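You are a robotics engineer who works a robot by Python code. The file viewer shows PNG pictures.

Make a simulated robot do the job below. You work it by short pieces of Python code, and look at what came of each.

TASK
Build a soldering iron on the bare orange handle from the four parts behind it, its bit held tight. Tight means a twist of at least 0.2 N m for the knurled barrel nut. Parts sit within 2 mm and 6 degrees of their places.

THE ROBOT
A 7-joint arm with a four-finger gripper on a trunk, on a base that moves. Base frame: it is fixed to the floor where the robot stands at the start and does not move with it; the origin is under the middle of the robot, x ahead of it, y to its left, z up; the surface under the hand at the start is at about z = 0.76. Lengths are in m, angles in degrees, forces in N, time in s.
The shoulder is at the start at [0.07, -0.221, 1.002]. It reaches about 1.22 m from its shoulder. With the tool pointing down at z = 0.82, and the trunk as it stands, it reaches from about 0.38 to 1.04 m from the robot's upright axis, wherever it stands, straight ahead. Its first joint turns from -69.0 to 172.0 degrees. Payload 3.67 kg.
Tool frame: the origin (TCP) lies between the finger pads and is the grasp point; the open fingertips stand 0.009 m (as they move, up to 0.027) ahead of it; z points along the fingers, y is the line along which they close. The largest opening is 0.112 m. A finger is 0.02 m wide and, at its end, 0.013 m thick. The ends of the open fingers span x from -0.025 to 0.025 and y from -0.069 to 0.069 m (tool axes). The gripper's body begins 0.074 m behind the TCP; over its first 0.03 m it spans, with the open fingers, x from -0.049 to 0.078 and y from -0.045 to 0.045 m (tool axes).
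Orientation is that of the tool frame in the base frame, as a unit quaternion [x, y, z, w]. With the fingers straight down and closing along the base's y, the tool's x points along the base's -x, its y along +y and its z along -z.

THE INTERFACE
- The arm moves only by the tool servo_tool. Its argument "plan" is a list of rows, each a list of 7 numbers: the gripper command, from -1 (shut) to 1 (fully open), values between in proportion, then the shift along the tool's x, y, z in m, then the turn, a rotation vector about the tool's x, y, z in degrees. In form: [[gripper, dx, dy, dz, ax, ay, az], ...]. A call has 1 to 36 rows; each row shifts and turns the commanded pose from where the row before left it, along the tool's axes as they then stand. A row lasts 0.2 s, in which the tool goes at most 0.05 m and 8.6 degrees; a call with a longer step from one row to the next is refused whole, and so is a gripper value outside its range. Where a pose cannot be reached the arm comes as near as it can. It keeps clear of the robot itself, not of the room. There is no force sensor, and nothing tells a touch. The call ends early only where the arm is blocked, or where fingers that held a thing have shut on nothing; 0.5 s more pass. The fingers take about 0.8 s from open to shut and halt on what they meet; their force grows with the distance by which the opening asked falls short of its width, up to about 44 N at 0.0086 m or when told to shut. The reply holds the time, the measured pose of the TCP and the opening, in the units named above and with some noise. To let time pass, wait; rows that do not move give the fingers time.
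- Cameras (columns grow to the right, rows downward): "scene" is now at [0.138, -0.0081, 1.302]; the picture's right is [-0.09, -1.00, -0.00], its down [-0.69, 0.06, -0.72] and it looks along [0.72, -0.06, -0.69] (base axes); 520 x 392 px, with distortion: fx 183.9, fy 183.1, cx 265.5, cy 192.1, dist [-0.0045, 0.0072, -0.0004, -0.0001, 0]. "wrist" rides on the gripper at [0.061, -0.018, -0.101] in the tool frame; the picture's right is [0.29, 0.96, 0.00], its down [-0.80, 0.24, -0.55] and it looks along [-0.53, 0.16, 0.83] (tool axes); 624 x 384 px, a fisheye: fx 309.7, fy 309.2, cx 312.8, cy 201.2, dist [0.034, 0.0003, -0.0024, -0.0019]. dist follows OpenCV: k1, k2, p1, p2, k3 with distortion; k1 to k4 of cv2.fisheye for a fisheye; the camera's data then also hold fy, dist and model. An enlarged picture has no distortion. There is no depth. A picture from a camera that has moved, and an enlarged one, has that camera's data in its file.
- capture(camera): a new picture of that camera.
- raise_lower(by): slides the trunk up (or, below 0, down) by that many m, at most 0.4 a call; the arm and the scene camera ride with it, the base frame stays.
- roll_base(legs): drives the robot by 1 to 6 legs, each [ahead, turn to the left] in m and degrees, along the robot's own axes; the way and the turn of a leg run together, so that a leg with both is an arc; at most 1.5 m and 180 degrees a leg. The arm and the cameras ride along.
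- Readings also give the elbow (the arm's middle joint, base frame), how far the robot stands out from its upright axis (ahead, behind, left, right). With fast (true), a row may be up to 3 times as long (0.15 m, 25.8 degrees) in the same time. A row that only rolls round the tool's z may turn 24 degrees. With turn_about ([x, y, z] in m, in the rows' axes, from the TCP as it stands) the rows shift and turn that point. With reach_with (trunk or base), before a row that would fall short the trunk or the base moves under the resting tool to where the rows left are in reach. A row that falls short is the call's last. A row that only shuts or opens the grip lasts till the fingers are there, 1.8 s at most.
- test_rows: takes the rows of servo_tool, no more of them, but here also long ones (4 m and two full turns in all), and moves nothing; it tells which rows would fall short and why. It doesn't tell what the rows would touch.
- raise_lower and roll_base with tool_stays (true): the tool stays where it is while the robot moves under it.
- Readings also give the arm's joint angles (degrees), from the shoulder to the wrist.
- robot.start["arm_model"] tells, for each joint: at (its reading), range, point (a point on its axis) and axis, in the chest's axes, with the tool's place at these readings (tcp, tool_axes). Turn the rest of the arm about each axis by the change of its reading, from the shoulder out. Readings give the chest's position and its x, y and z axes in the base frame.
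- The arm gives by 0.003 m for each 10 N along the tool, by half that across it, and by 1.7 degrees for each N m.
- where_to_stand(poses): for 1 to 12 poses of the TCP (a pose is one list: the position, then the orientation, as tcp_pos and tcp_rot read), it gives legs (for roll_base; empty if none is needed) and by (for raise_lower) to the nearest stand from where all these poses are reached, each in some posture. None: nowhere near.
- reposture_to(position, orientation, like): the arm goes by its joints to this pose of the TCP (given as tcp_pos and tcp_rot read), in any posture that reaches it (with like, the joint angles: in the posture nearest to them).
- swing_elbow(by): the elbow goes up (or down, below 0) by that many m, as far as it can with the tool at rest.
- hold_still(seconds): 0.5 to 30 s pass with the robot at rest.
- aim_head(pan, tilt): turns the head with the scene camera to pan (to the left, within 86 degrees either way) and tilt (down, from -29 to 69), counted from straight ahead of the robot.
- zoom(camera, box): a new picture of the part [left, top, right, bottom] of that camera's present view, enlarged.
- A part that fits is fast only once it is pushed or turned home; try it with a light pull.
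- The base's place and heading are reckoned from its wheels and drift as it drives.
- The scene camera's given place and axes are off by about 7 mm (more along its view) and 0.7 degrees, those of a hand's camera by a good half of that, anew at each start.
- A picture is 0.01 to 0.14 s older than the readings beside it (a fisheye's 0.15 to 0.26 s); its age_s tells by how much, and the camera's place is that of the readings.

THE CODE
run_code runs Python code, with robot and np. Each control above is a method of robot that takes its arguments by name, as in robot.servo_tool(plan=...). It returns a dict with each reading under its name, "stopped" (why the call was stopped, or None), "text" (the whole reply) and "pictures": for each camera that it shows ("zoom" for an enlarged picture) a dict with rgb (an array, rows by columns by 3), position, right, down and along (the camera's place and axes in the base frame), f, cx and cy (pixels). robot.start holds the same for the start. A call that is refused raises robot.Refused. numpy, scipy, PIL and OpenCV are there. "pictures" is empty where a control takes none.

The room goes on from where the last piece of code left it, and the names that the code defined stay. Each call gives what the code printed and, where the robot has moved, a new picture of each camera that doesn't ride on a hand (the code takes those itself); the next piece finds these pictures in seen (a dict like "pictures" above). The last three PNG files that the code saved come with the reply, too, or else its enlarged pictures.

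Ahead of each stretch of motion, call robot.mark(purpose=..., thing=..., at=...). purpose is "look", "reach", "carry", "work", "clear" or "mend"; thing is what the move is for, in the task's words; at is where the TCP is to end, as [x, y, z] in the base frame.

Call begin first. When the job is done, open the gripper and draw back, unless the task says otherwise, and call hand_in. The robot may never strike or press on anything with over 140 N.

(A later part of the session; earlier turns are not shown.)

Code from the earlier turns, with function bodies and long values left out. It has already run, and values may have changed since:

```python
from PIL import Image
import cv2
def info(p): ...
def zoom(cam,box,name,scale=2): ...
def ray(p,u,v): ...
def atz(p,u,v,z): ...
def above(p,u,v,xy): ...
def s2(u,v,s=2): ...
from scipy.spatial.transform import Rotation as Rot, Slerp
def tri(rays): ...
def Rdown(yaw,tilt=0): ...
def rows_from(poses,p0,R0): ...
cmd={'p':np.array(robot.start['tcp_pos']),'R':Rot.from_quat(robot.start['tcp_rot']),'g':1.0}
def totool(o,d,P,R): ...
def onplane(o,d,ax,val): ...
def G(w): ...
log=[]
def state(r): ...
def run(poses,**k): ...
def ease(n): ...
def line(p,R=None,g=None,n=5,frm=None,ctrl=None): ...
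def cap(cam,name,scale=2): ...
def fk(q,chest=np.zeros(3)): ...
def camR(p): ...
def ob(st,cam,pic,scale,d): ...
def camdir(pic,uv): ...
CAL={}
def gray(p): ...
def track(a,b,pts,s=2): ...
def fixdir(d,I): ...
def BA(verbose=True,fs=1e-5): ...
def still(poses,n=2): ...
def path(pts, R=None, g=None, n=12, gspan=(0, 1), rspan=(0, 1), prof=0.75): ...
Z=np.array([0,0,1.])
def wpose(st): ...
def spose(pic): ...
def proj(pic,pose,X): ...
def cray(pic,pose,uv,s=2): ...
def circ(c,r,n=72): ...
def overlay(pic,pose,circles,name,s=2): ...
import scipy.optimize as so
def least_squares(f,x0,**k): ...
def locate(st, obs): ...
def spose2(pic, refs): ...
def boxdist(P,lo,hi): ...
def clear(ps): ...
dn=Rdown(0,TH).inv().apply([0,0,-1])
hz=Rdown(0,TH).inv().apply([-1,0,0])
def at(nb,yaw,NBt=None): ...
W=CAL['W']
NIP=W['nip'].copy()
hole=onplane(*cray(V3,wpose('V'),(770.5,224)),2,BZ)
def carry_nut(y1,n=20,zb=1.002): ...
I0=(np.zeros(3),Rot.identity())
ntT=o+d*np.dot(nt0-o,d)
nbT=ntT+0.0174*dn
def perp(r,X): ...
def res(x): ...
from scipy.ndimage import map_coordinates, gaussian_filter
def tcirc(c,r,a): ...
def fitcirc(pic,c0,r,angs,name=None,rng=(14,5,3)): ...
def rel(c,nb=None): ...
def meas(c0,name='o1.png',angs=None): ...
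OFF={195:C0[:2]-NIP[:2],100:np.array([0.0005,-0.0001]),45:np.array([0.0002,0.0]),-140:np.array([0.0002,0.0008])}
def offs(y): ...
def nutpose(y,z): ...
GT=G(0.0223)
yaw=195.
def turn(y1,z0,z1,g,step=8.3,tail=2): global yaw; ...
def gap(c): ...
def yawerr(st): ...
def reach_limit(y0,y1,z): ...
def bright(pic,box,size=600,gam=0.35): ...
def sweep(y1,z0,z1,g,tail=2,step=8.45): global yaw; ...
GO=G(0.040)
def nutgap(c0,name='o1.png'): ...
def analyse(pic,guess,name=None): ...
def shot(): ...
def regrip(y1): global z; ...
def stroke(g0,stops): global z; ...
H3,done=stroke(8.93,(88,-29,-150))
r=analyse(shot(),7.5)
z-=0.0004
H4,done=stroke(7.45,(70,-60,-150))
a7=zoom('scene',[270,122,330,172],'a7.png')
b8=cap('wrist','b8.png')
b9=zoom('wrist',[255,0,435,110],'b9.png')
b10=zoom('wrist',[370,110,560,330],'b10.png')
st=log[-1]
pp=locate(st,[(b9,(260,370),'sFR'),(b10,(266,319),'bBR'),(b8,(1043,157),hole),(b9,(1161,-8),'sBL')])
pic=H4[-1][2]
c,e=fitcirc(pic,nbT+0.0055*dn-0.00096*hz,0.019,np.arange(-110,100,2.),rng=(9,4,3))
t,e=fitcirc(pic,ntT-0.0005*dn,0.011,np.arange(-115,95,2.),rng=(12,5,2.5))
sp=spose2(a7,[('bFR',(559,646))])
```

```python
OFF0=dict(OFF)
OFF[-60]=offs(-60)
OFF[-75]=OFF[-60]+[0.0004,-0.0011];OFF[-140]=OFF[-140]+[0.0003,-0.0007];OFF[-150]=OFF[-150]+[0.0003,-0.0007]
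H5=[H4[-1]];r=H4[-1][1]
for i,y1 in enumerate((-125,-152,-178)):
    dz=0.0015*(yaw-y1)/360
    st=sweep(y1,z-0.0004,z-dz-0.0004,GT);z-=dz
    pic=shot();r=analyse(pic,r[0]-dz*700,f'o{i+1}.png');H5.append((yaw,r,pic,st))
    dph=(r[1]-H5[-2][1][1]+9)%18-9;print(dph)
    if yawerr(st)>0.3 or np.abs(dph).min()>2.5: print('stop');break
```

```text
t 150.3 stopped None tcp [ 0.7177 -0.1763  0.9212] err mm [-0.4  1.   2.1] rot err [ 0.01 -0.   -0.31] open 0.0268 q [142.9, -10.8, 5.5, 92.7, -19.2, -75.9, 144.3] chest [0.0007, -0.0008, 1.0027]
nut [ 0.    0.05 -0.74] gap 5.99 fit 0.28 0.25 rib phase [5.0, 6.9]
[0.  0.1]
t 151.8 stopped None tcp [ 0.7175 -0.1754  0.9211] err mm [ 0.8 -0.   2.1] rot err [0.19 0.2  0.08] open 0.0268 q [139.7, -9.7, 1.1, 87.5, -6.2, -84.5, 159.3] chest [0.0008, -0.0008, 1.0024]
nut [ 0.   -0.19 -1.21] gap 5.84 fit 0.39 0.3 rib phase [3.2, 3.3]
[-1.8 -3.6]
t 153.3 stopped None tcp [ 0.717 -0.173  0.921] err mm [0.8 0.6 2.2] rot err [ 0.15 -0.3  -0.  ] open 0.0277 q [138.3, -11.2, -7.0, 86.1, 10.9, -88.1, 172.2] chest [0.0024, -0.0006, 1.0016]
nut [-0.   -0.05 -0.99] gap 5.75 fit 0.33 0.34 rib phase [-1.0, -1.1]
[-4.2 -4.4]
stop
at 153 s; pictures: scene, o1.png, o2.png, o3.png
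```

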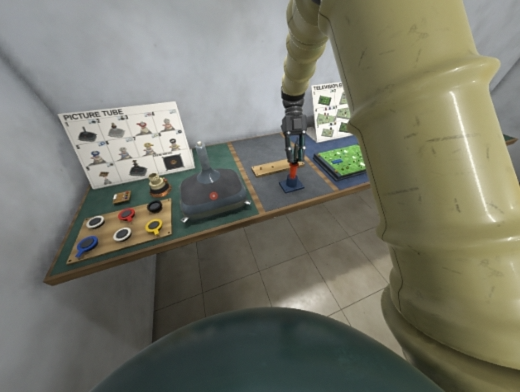

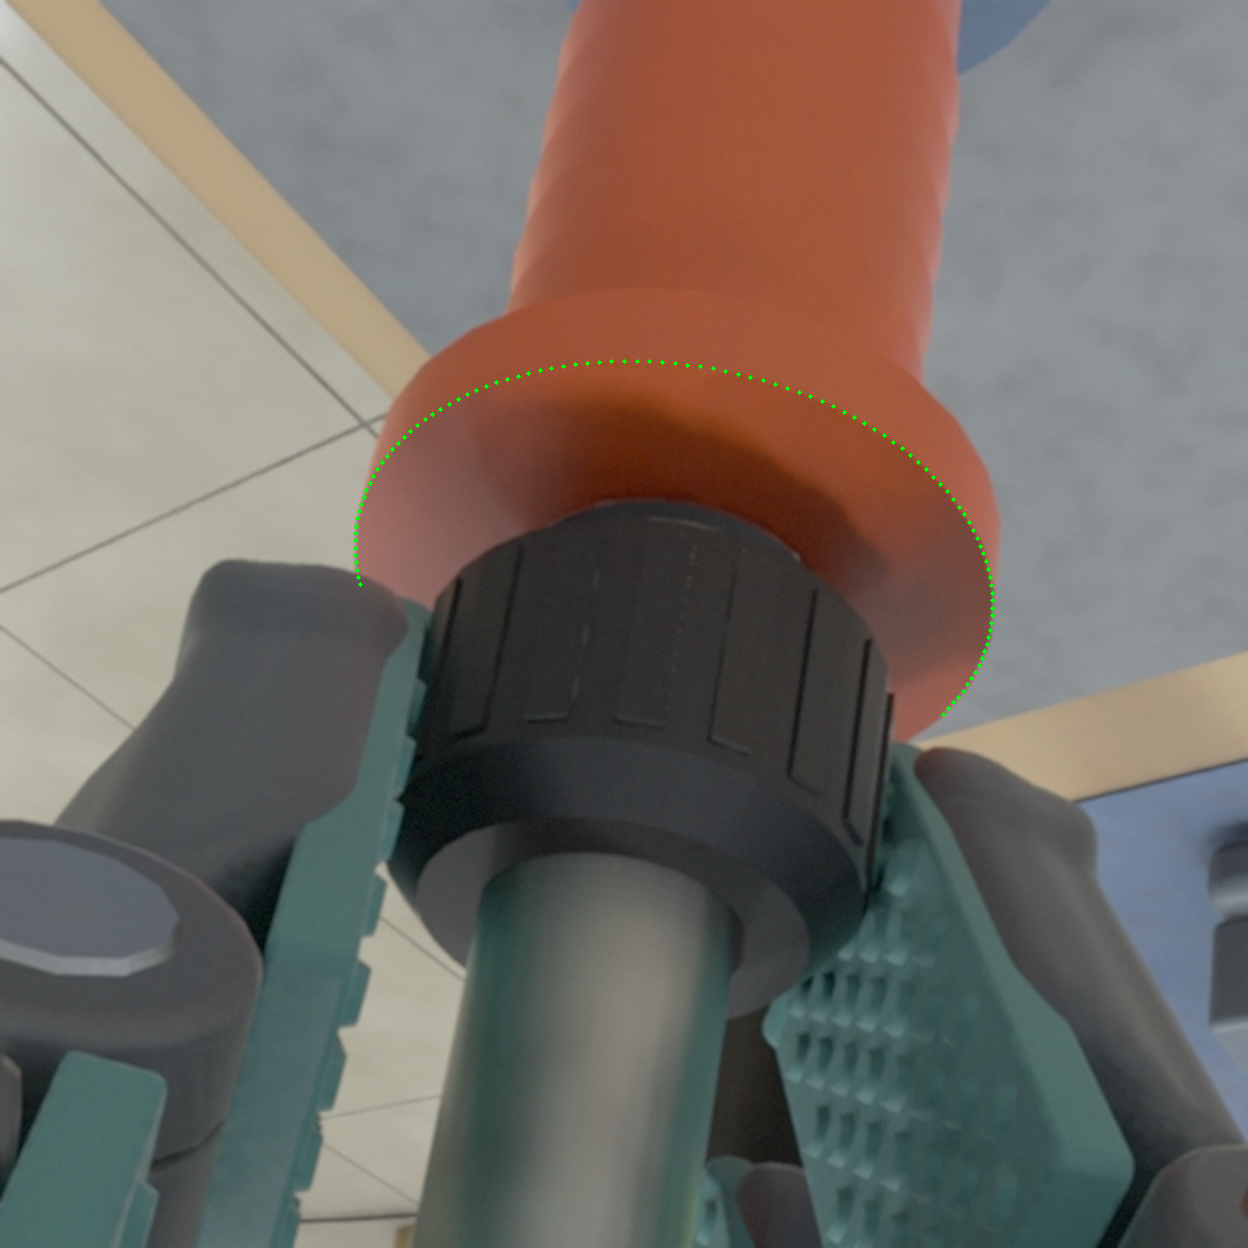

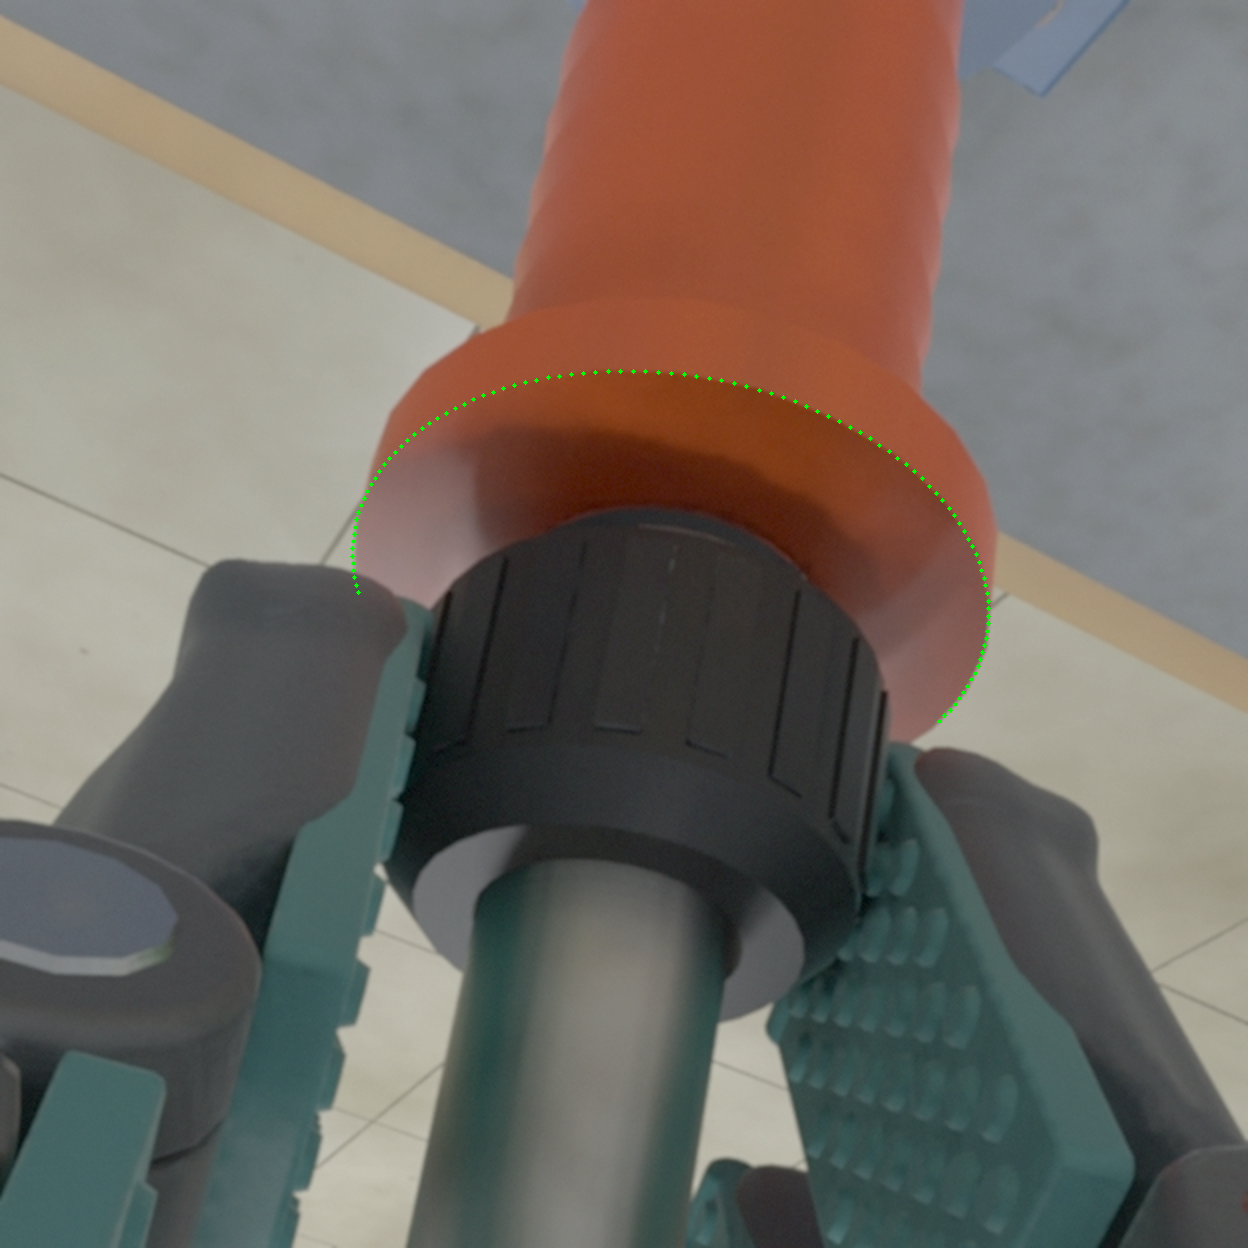

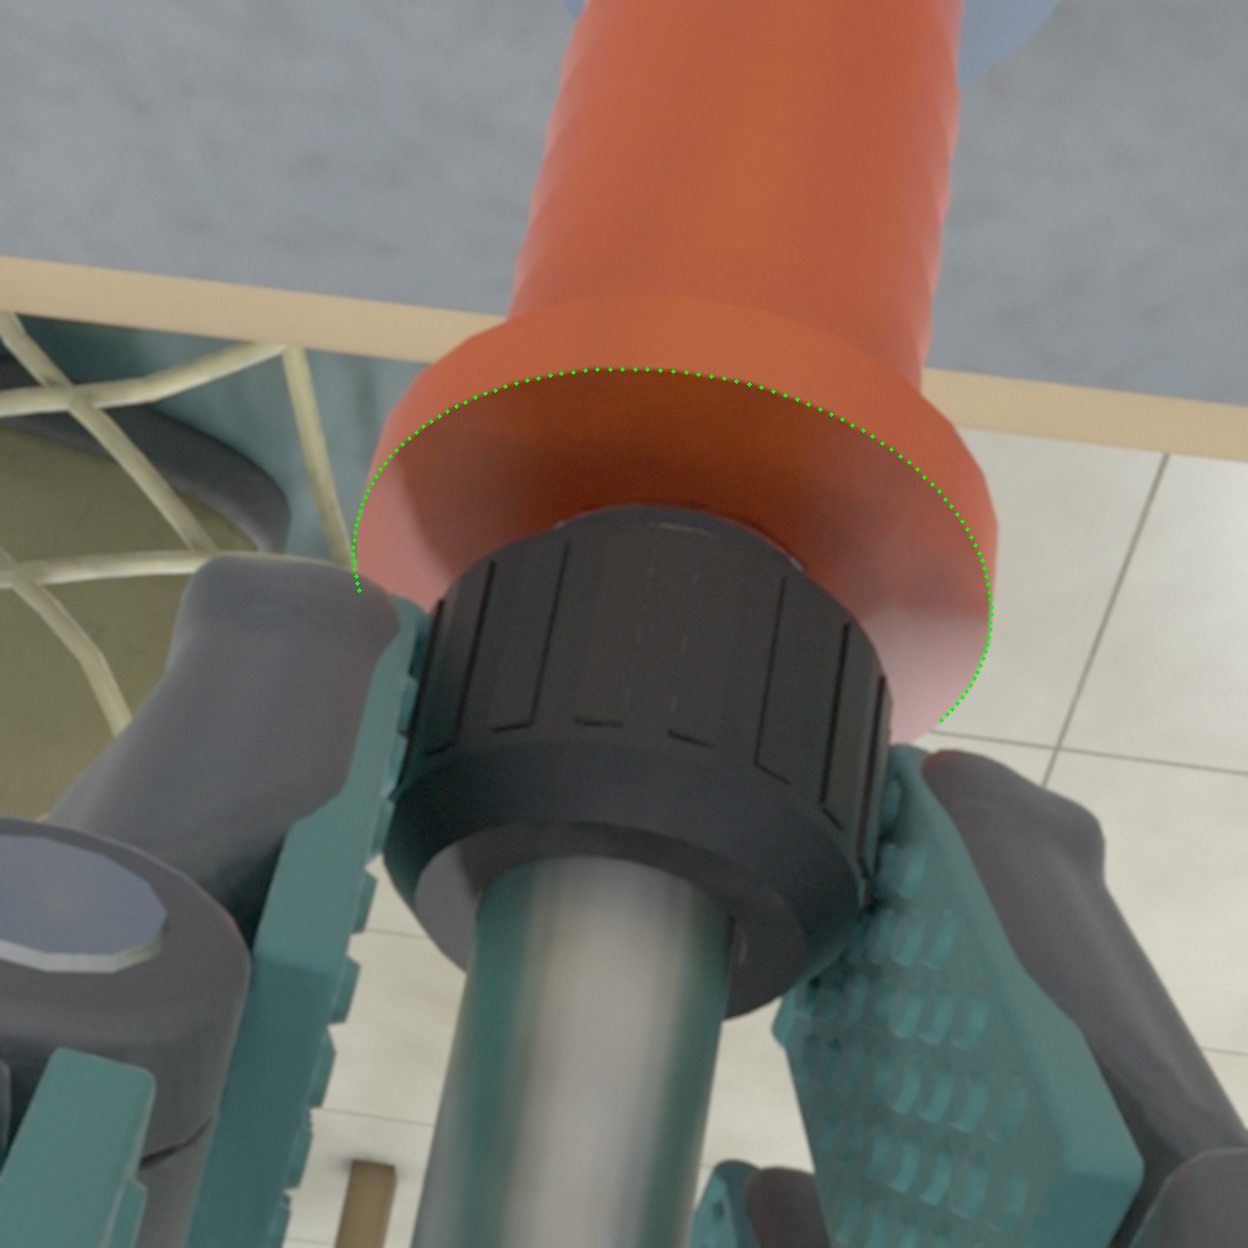

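```python
q0=cap('wrist','q0.png')
q1=zoom('wrist',[385,40,615,270],'q1.png')
q2=zoom('wrist',[255,0,435,110],'q2.png')
```

```text
at 153 s; pictures: q0.png, q1.png, q2.png
```

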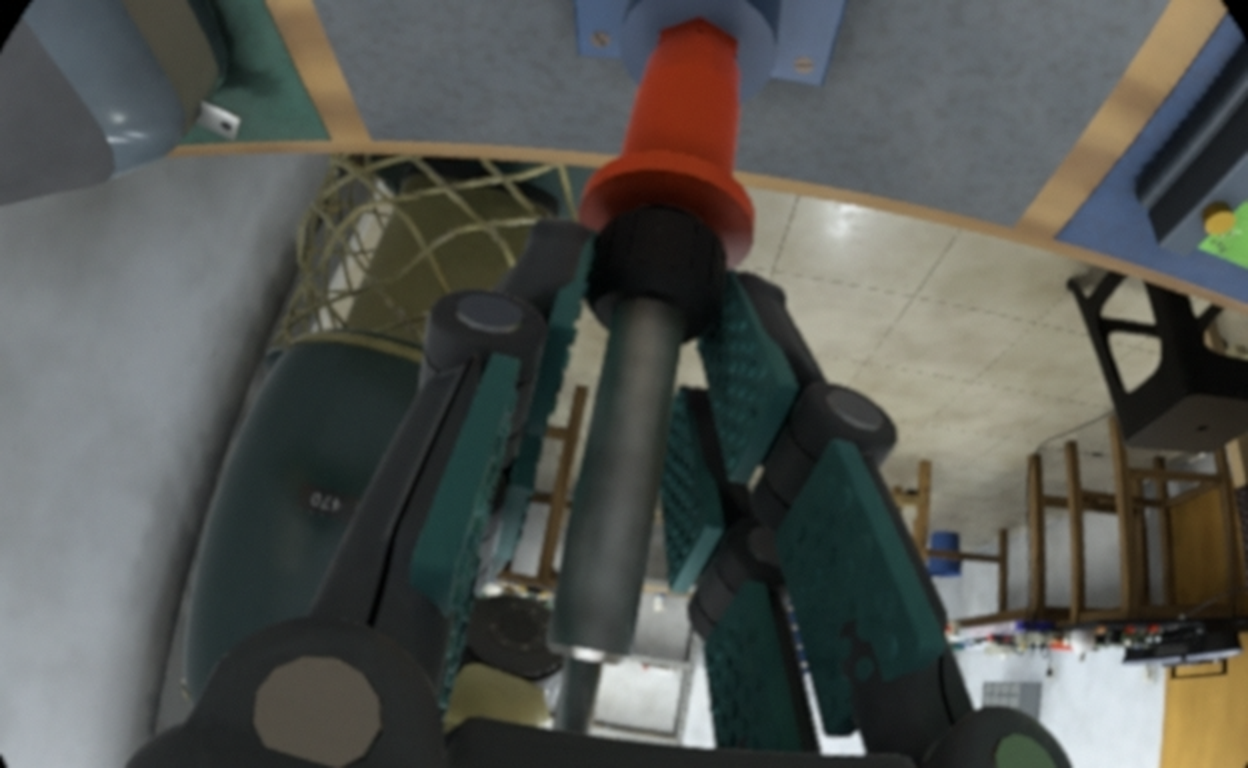

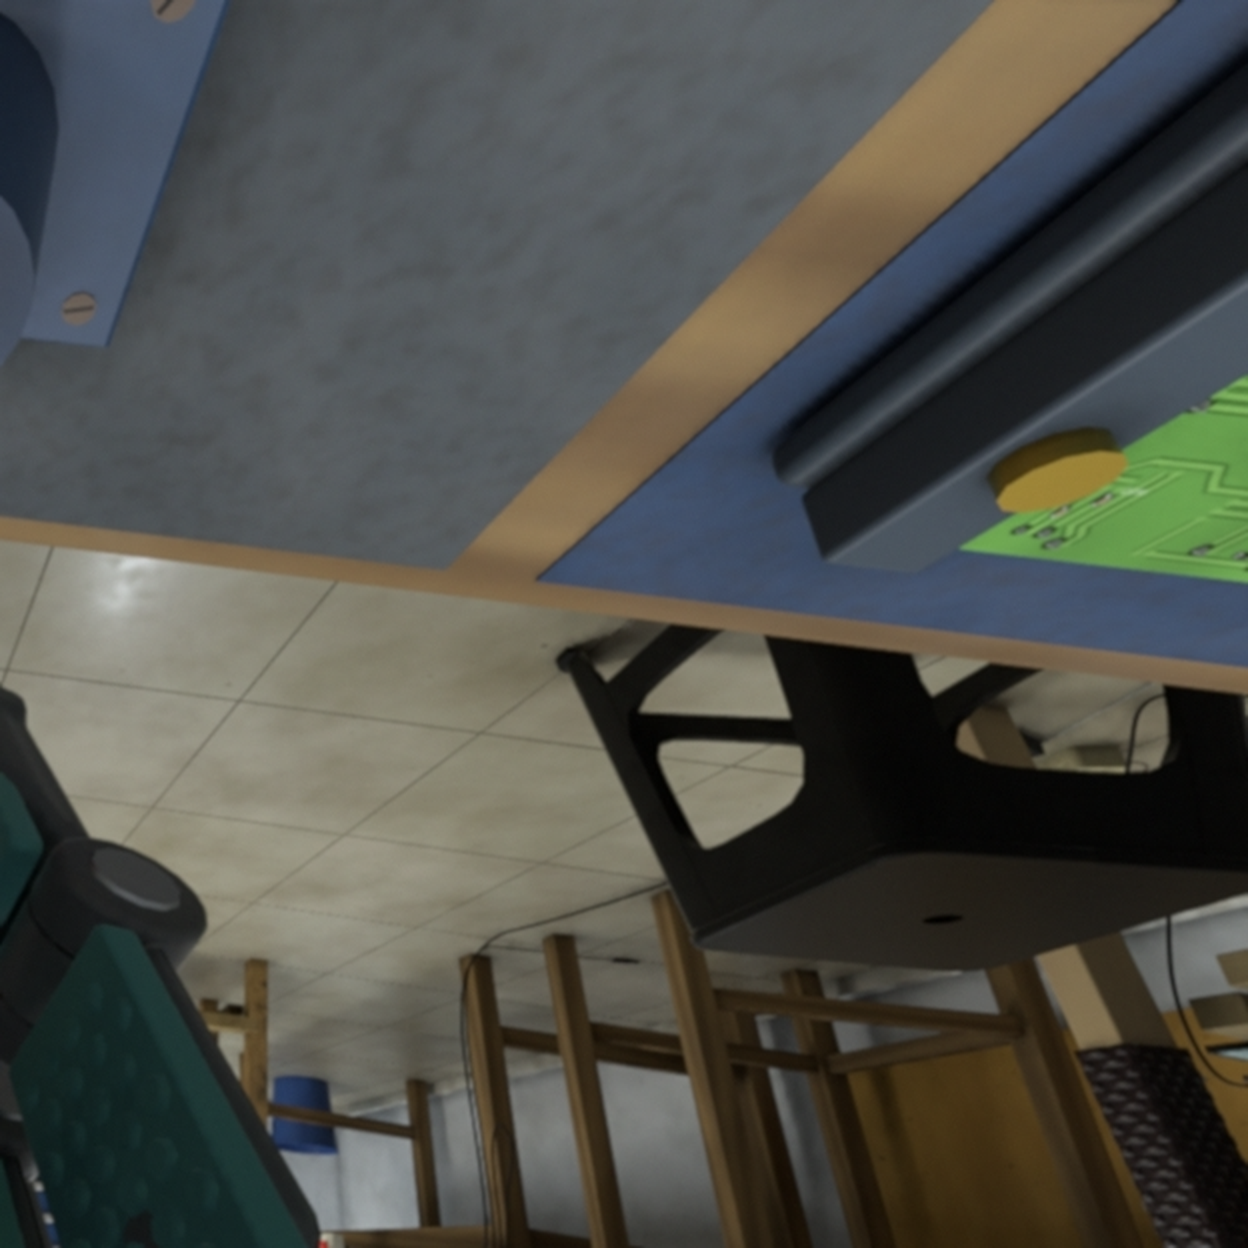

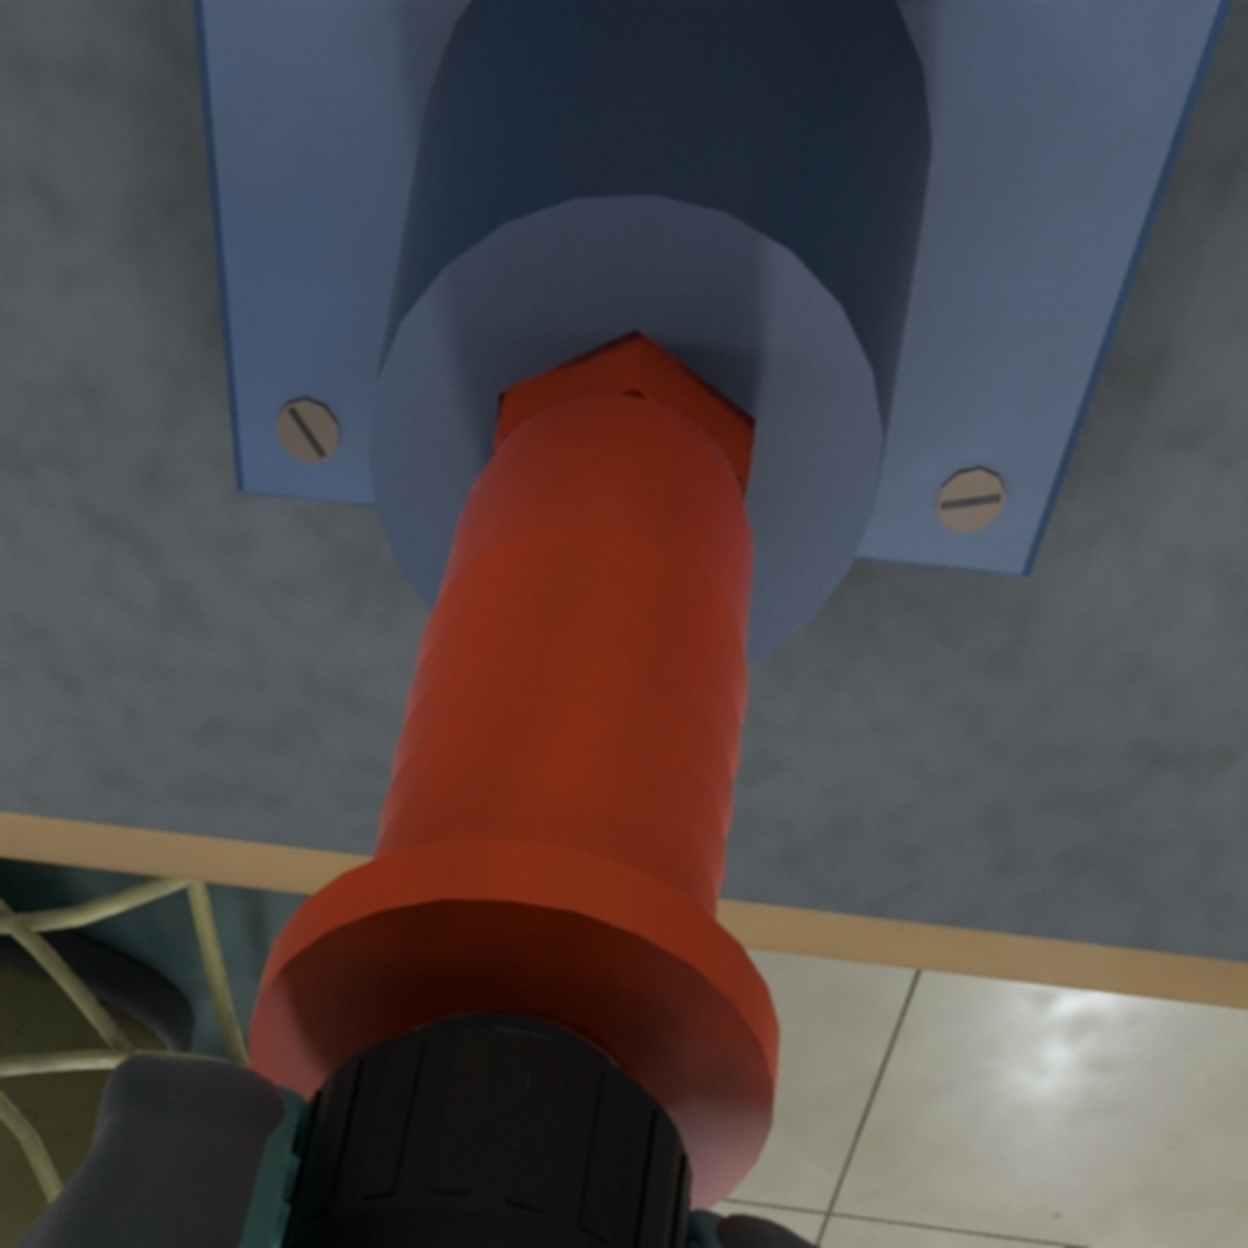

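```python
q3=robot.zoom(camera='wrist',box=[470,200,620,350])['pictures']['zoom']
q4=robot.zoom(camera='wrist',box=[260,280,364,384])['pictures']['zoom']
Rh=log[-1]['R']
robot.mark(purpose='work',thing='knurled barrel nut',at=cmd['p'].tolist())
so1=run([(GO,cmd['p'],cmd['R'])]*3)
q1b=robot.zoom(camera='wrist',box=[385,40,615,270])['pictures']['zoom']
q2b=zoom('wrist',[255,0,435,110],'q2.png')
q3b=robot.zoom(camera='wrist',box=[470,200,620,350])['pictures']['zoom']
def farrot(pairs,Rtool):
    A=[];B=[]
    for a,b,(l,t,r_,bt) in pairs:
        m=np.zeros(gray(a).shape,np.uint8);m[t:bt,l:r_]=255
        P=cv2.goodFeaturesToTrack(gray(a),60,0.05,12,mask=m)
        Q,ok,_=cv2.calcOpticalFlowPyrLK(gray(a),gray(b),P,None,winSize=(25,25),maxLevel=3)
        for p,q,k in zip(P[:,0],Q[:,0],ok[:,0]):
            if k: A.append(camdir(a,p));B.append(camdir(b,q))
    A=np.array(A);B=np.array(B)
    s=so.least_squares(lambda x:(Rot.from_rotvec(x*1e-3).apply(B)-A).ravel()*1e3,np.zeros(3),loss='soft_l1',f_scale=0.2)
    return (Rtool*CAL['Rc']).apply(np.degrees(s.x*1e-3)),len(A),np.median(np.abs(s.fun))
print('hand turned on release (world deg)',farrot([(q1,q1b,(170,345,620,620)),(q3,q3b,(200,20,620,500))],Rh))
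print(track(q2,q2b,[(308,431),(971,500),(637,335),(500,900)]))
pic9=shot();r9=analyse(pic9,5.7,'o1.png')
pa=locate(H5[-1][3],[(q2,(308,431),'sFL'),(q2,(971,500),'sFR'),(q1,(174,3),'sBR')])
```

```text
t 154.3 stopped None tcp [ 0.7167 -0.1716  0.9205] err mm [0.5 2.  1.7] rot err [ 0.01  0.06 -0.44] open 0.0399 q [138.2, -11.3, -7.1, 86.1, 11.0, -88.3, 172.5] chest [0.0022, -0.0002, 1.0016]
hand turned on release (world deg) (array([-0.1135,  0.2303, -0.2409]), 119, np.float64(0.08079134599570104))
[[ 4.0339 -2.1239]
 [ 6.2165 -3.6201]
 [ 6.0506 -3.7079]
 [15.9239 -3.1512]]
nut [-0.    1.6  -0.21] gap 6.0 fit 0.3 0.29 rib phase [-5.2, -4.6]
located [ 0.7168 -0.1732  0.9221] vs cmd [0.54 0.46 3.22] [ 0.11 -0.18  0.13] cost 11.5
at 154 s; pictures: scene, q2.png, o1.png
```

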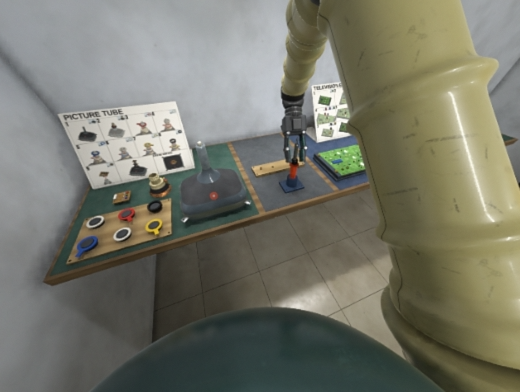

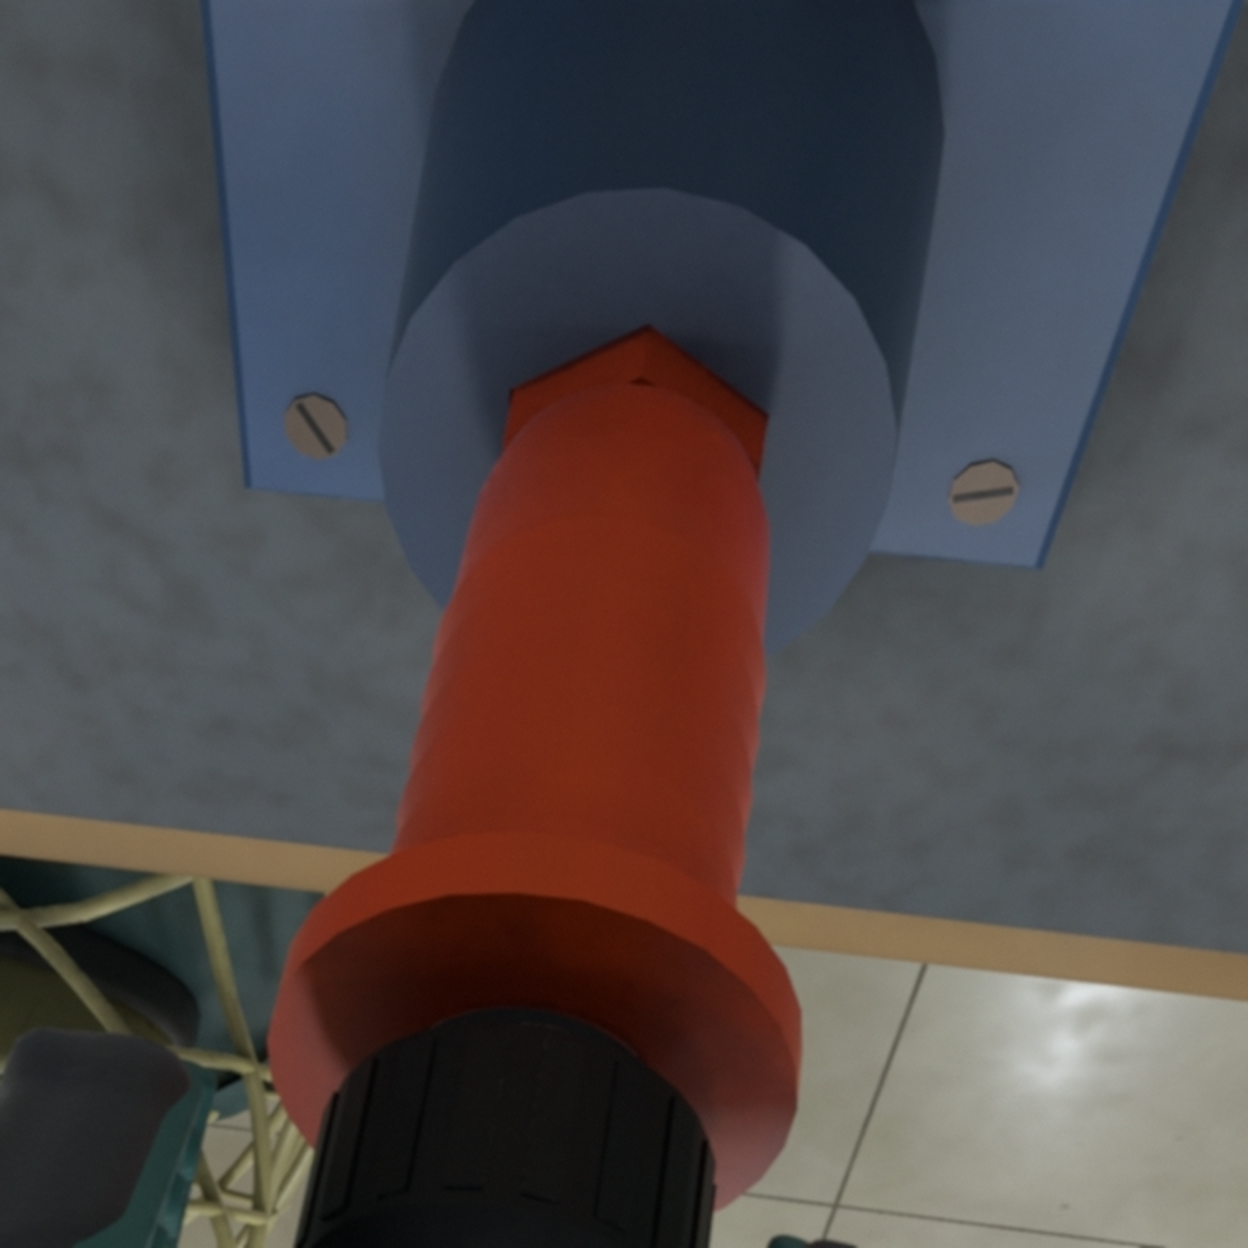

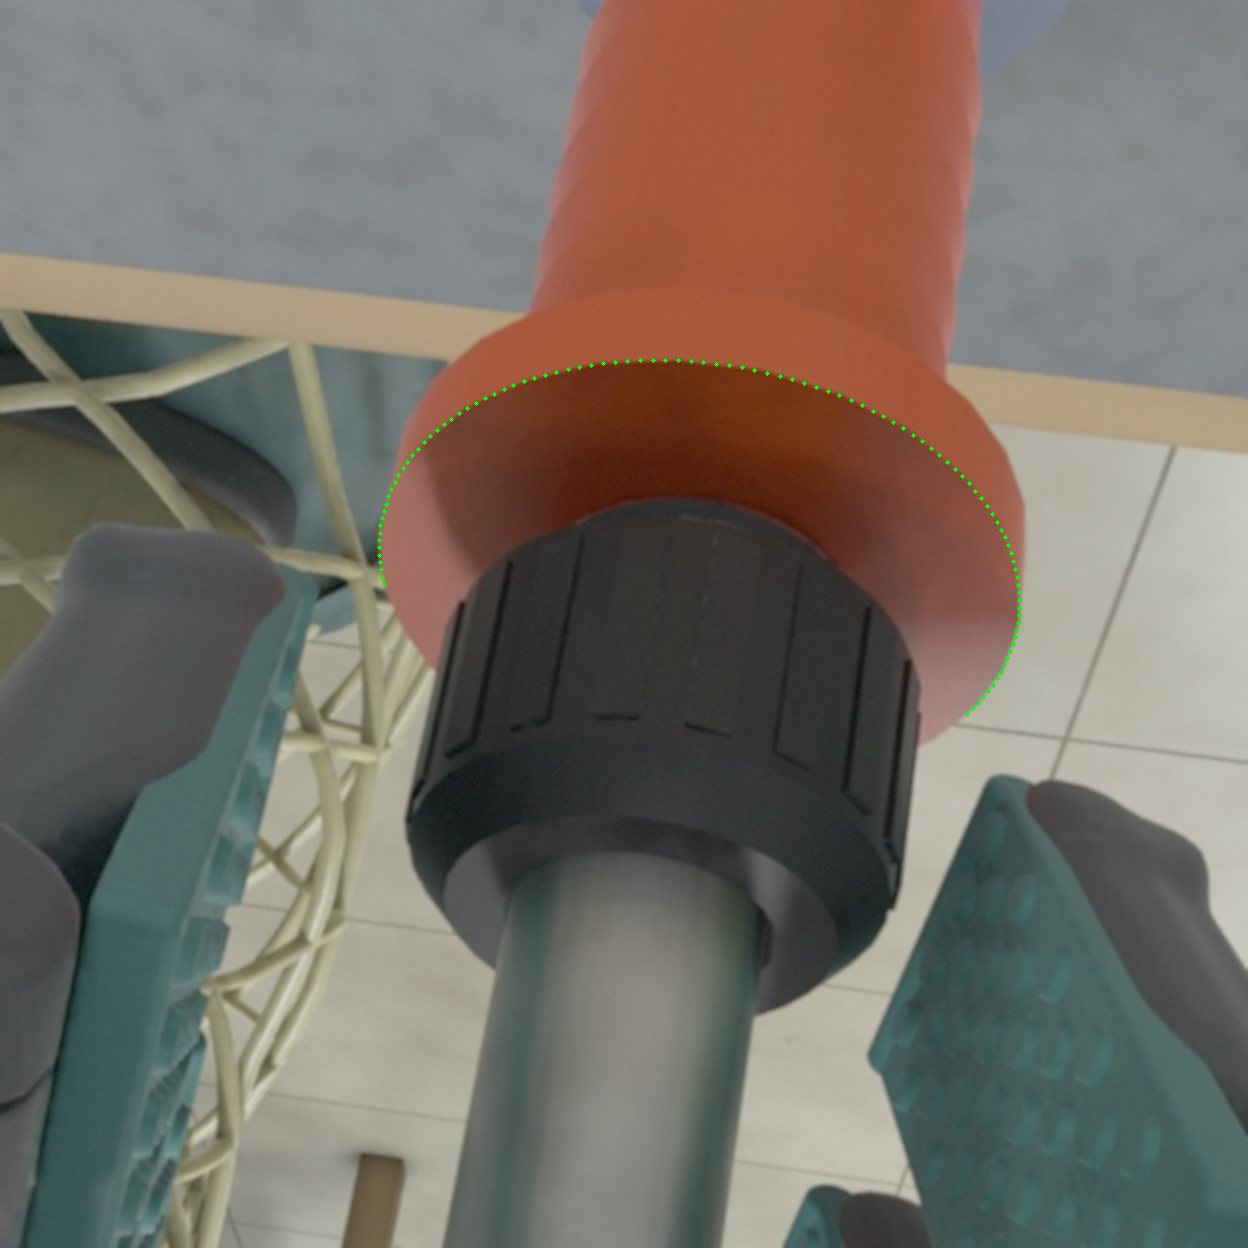

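```python
OFF={-180:offs(-178)+[0,-0.0011],-110:offs(-110)+[0.0002,-0.0005]};print(OFF)
robot.mark(purpose='work',thing='knurled barrel nut',at=nutpose(-105,z)[0].tolist())
so2=sweep(-105,z-0.0004,z-0.0004,GO)
pic10=shot();r10=analyse(pic10,5.8,'o1.png')
c,e=fitcirc(pic10,r10[2]+0.0232*dn-0.00096*hz,0.019,np.arange(-110,100,2.),rng=(9,4,3));print(rel(c))
u0=cap('wrist','u0.png')
u1=zoom('wrist',[255,0,435,110],'u1.png')
```

```text
{-180: array([ 0.0005, -0.0007]), -110: array([ 0.0007, -0.0007])}
t 156.8 stopped None tcp [ 0.7207 -0.1779  0.9199] err mm [1.1 0.6 1.1] rot err [-0.03  0.21 -0.58] open 0.0399 q [146.2, -12.5, 6.9, 98.2, -26.6, -66.5, 132.4] chest [0.0024, -0.0003, 1.0021]
nut [-0.   -0.25 -0.75] gap 6.18 fit 0.31 0.26 rib phase [5.3, 8.7]
[ 0.57 -0.29  4.19]
at 157 s; pictures: scene, o1.png, u0.png, u1.png
```

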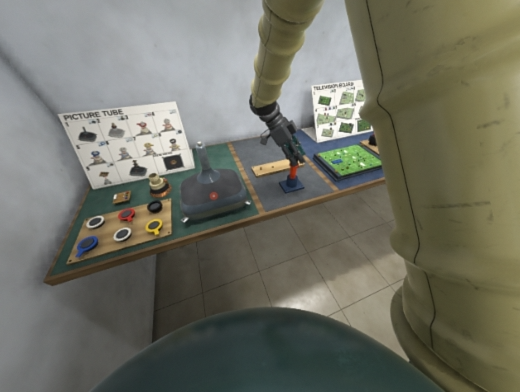

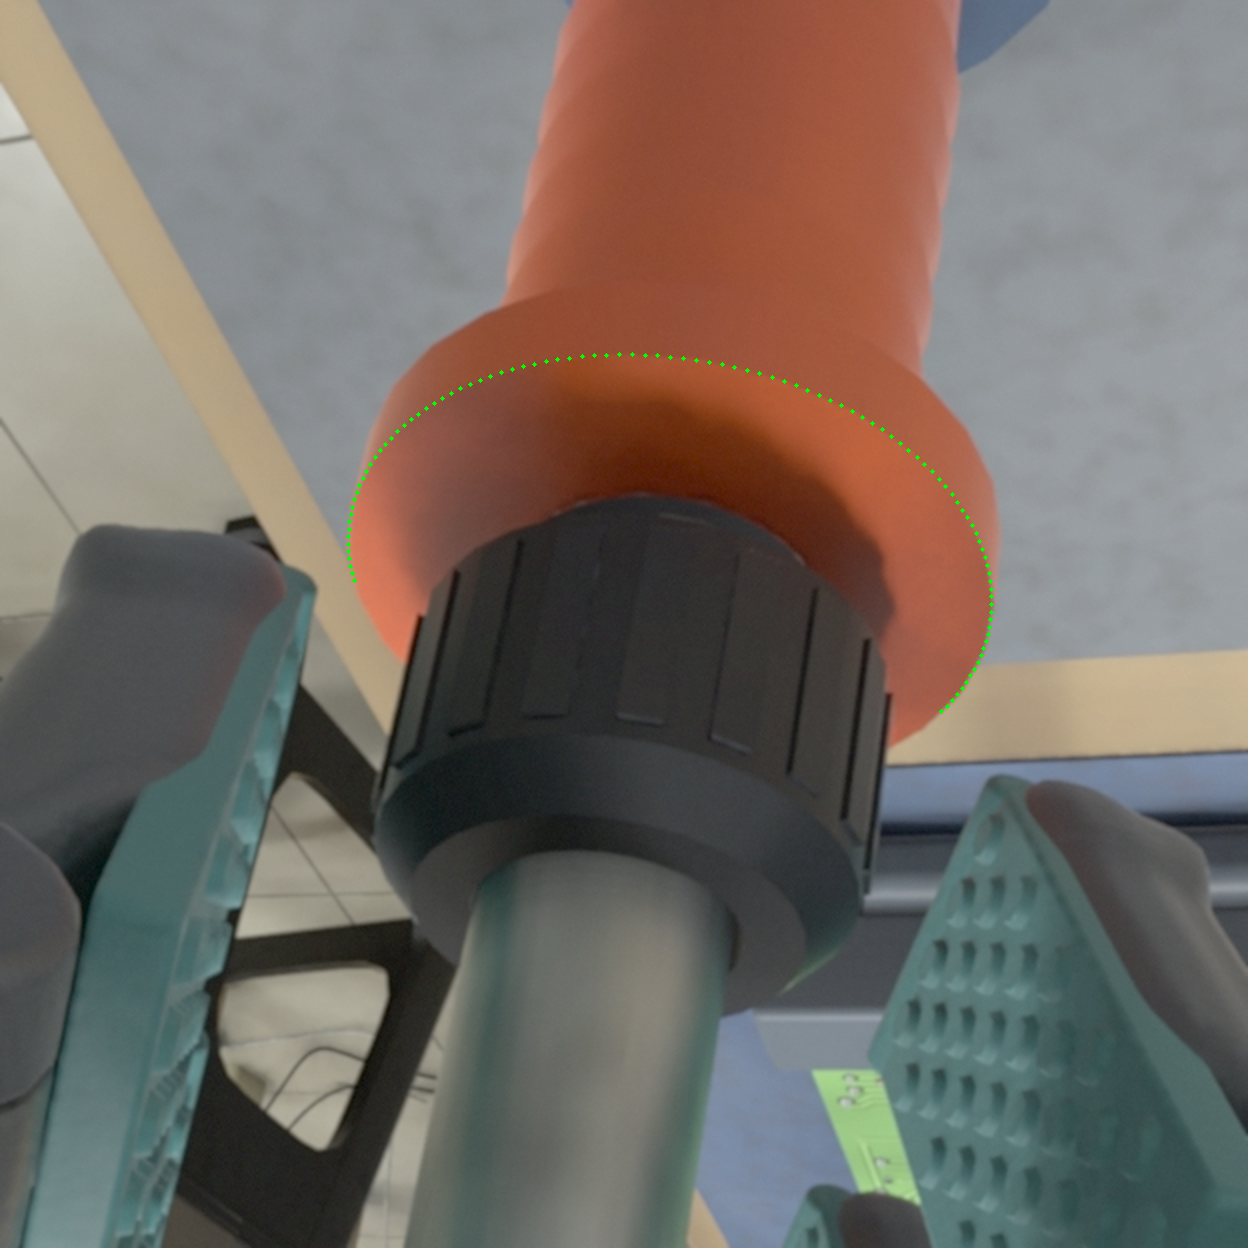

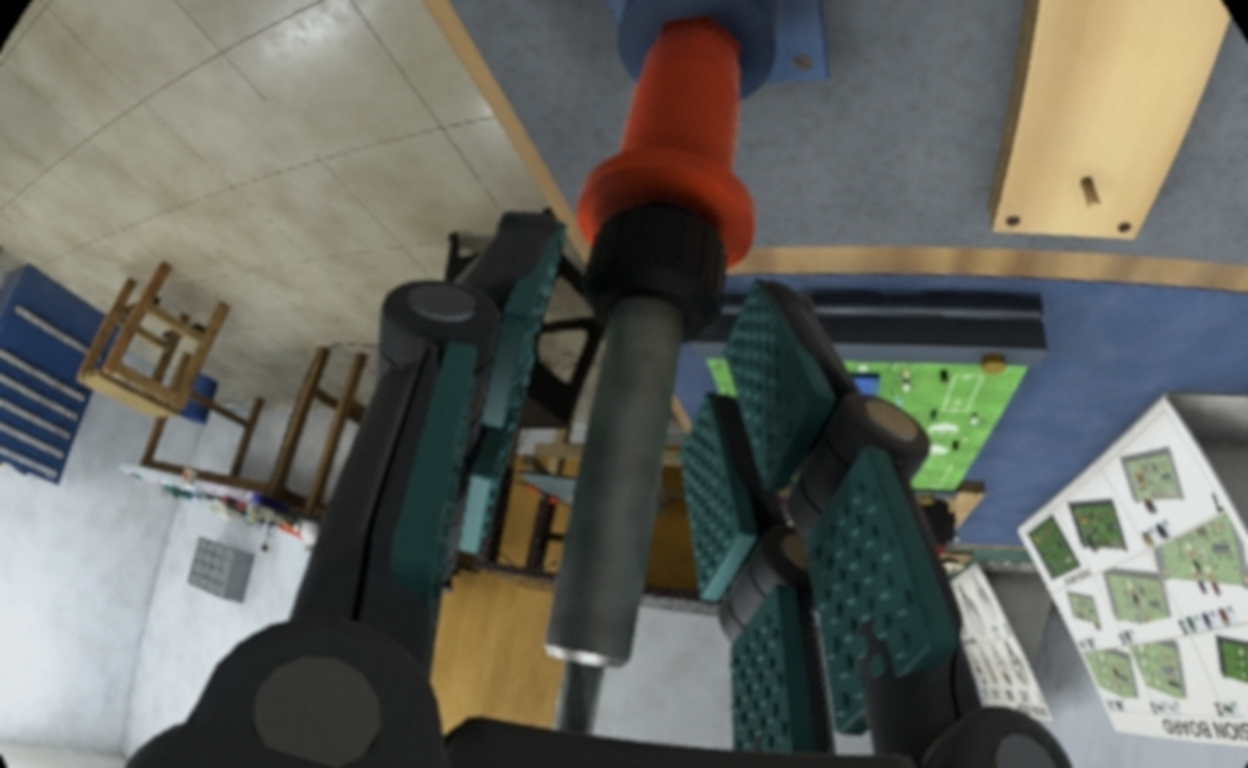

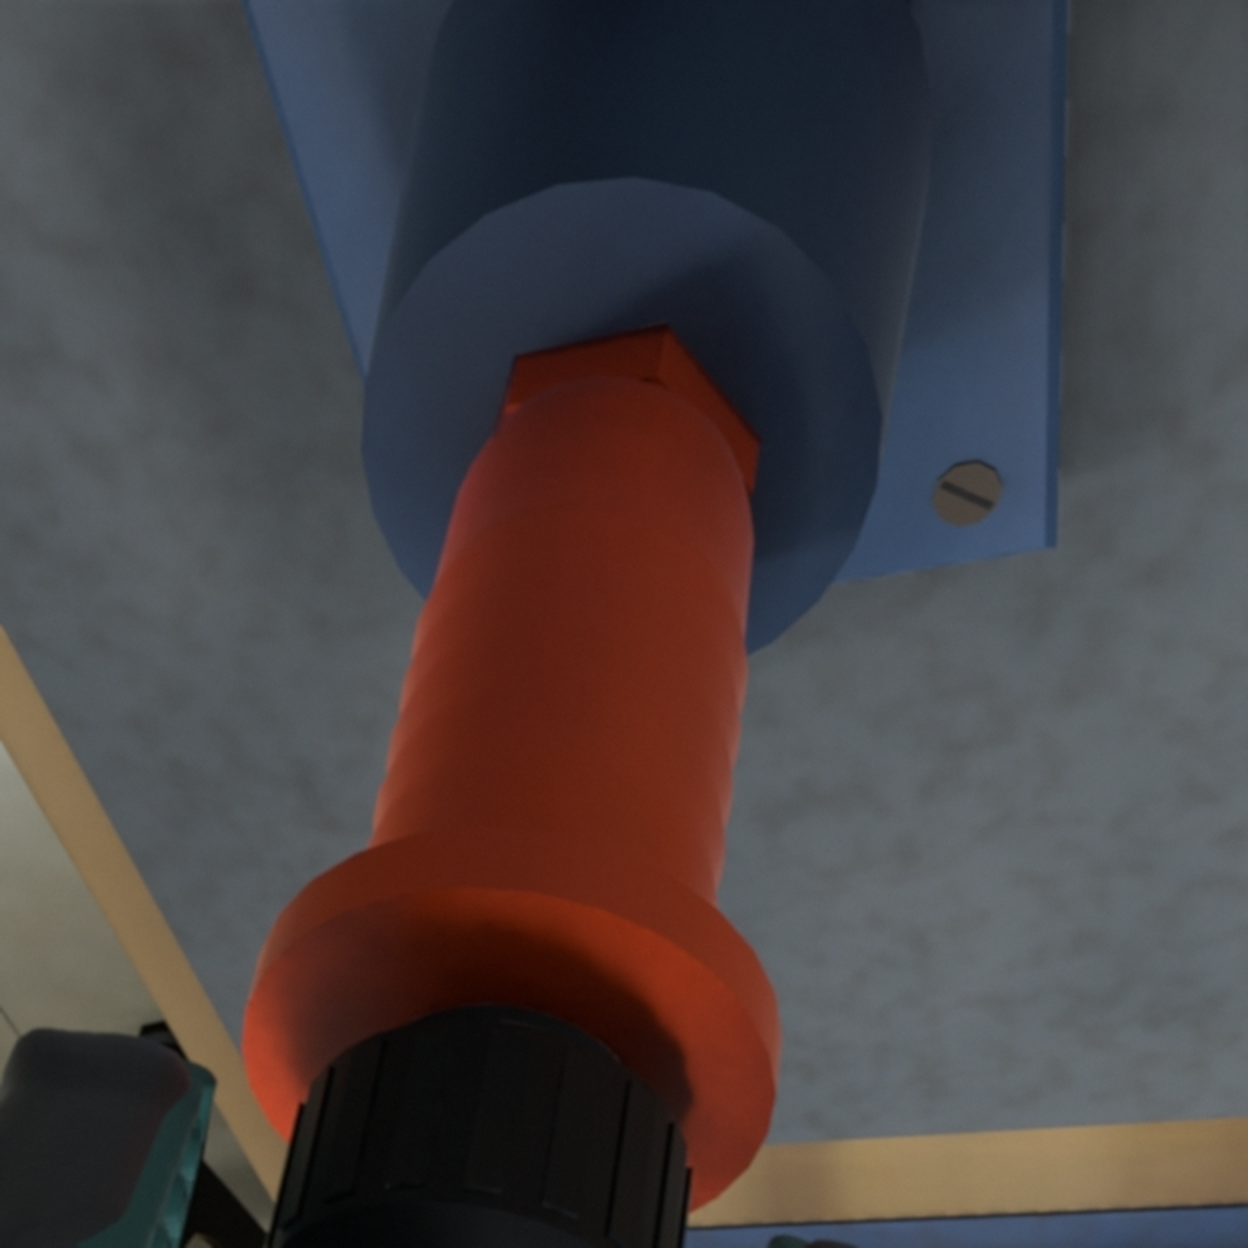

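```python
def ribs(pic,tt):
    a=np.radians(np.arange(-75,50,0.25));im=gaussian_filter(gray(pic).astype(float),0.6);pr=0
    for h in np.arange(0.007,0.0151,0.0005):
        u=proj(pic,wpose(I0),tcirc(tt+h*dn,0.0137,a));pr=pr+map_coordinates(im,[u[:,1],u[:,0]],order=1)
    pr=np.log(pr);pr=np.minimum(pr-gaussian_filter(pr,12),0)**2
    return np.array([round(float(np.degrees(np.angle(np.sum(pr[m]*np.exp(18j*a[m]))))/18),1) for m in (a<np.radians(-25),a>np.radians(5))])
for h in H5: print(h[0],ribs(h[2],h[1][2]))
print(ribs(pic9,r9[2]),ribs(pic10,r10[2]))
def fish(pose,X):
    C,M=wpose(pose);v=M.inv().apply(X-C);p=u0
    K=np.array([[p['f'],0,p['cx']],[0,p['fy'],p['cy']],[0,0,1]])
    return cv2.fisheye.distortPoints(np.array([[v[:2]/v[2]]]),K,np.array(p['dist'],float))[0,0]
def autoloc(st,name='loc.png'):
    pose=(st['p'],st['R']);obs=[];tiles=[]
    for n in ['bFR','bBR','sBR','sFR','sFL']:
        X=W[n];u=fish(pose,X)
        if not(8<u[0]<616 and 6<u[1]<376): continue
        C,M=wpose(pose);L=np.linspace(0,1,200)[:,None]*(X-C)+C;rr=np.linalg.norm(L[:,:2]-NIP[:2],axis=1)
        if np.any((rr<0.029)&(L[:,2]<0.815))|np.any((rr<0.021)&(L[:,2]<0.9)): continue
        l=int(np.clip(u[0]-52,0,520));t=int(np.clip(u[1]-52,0,280))
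        pic=robot.zoom(camera='wrist',box=[l,t,l+104,t+104])['pictures']['zoom']
        g=np.arange(-70,71)*1e-4;GX,GY=np.meshgrid(g,g);P=X+np.c_[GX.ravel(),GY.ravel(),0*GX.ravel()];uv=proj(pic,(C,M),P)
        T_=np.stack([map_coordinates(pic['rgb'][...,k].astype(float),[uv[:,1],uv[:,0]],order=1,mode='nearest').reshape(GX.shape) for k in range(3)],-1)
        f=gaussian_filter((T_[...,0]-T_[...,2])*(1 if n[0]=='s' else -1),1.5)
        ring=np.hypot(GX,GY)>0.0055;m=(f>(np.median(f[ring])+np.percentile(f,95))/2).astype(np.uint8)
        m=cv2.morphologyEx(m,cv2.MORPH_CLOSE,np.ones((13,13),np.uint8))
        cs,_=cv2.findContours(m,cv2.RETR_EXTERNAL,cv2.CHAIN_APPROX_NONE);cn=cv2.convexHull(max(cs,key=cv2.contourArea));mo=cv2.moments(cn)
        cx,cy=mo['m10']/mo['m00'],mo['m01']/mo['m00']
        I=T_.astype(np.uint8).copy();cv2.drawContours(I,[cn],-1,(0,255,0),1);tiles.append(I)
        if not 2000<mo['m00']<4200: print('skip',n,mo['m00']);continue
        q=proj(pic,(C,M),X+[(cx-70)*1e-4,(cy-70)*1e-4,0])[0];obs.append((pic,tuple((q+.5)*2-.5),n))
    Image.fromarray(np.hstack(tiles)).save(name);print([o[2] for o in obs])
    pp=locate(st,obs);print('grip centre - stand axis mm',np.round((pp[0]+pp[1].apply(nbT)-NIP)*1e3,2));return pp
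pu=autoloc(so2)
print('collar',pu[0]+pu[1].apply(c+0.0008*hz)-NIP)
ref=[robot.zoom(camera='wrist',box=b)['pictures']['zoom'] for b in ([0,110,190,310],[20,0,220,200])]
Image.fromarray(ref[0]['rgb']).save('ref.png')
```

```text
-60 [-7.9  3.6]
-125 [-7.7  3.7]
-152 [-9.6  0. ]
-178 [ 5.1 -4.8]
[ 0.2 -8.4] [-7.   5.5]
['bFR', 'bBR', 'sBR']
located [ 0.7194 -0.1784  0.9205] vs cmd [-0.15  0.07  1.64] [-0.06  0.25 -0.55] cost 2.5
grip centre - stand axis mm [  0.48  -0.73 -10.96]
collar [ 0.0005  0.0007 -0.0152]
at 157 s; pictures: loc.png, ref.png
```

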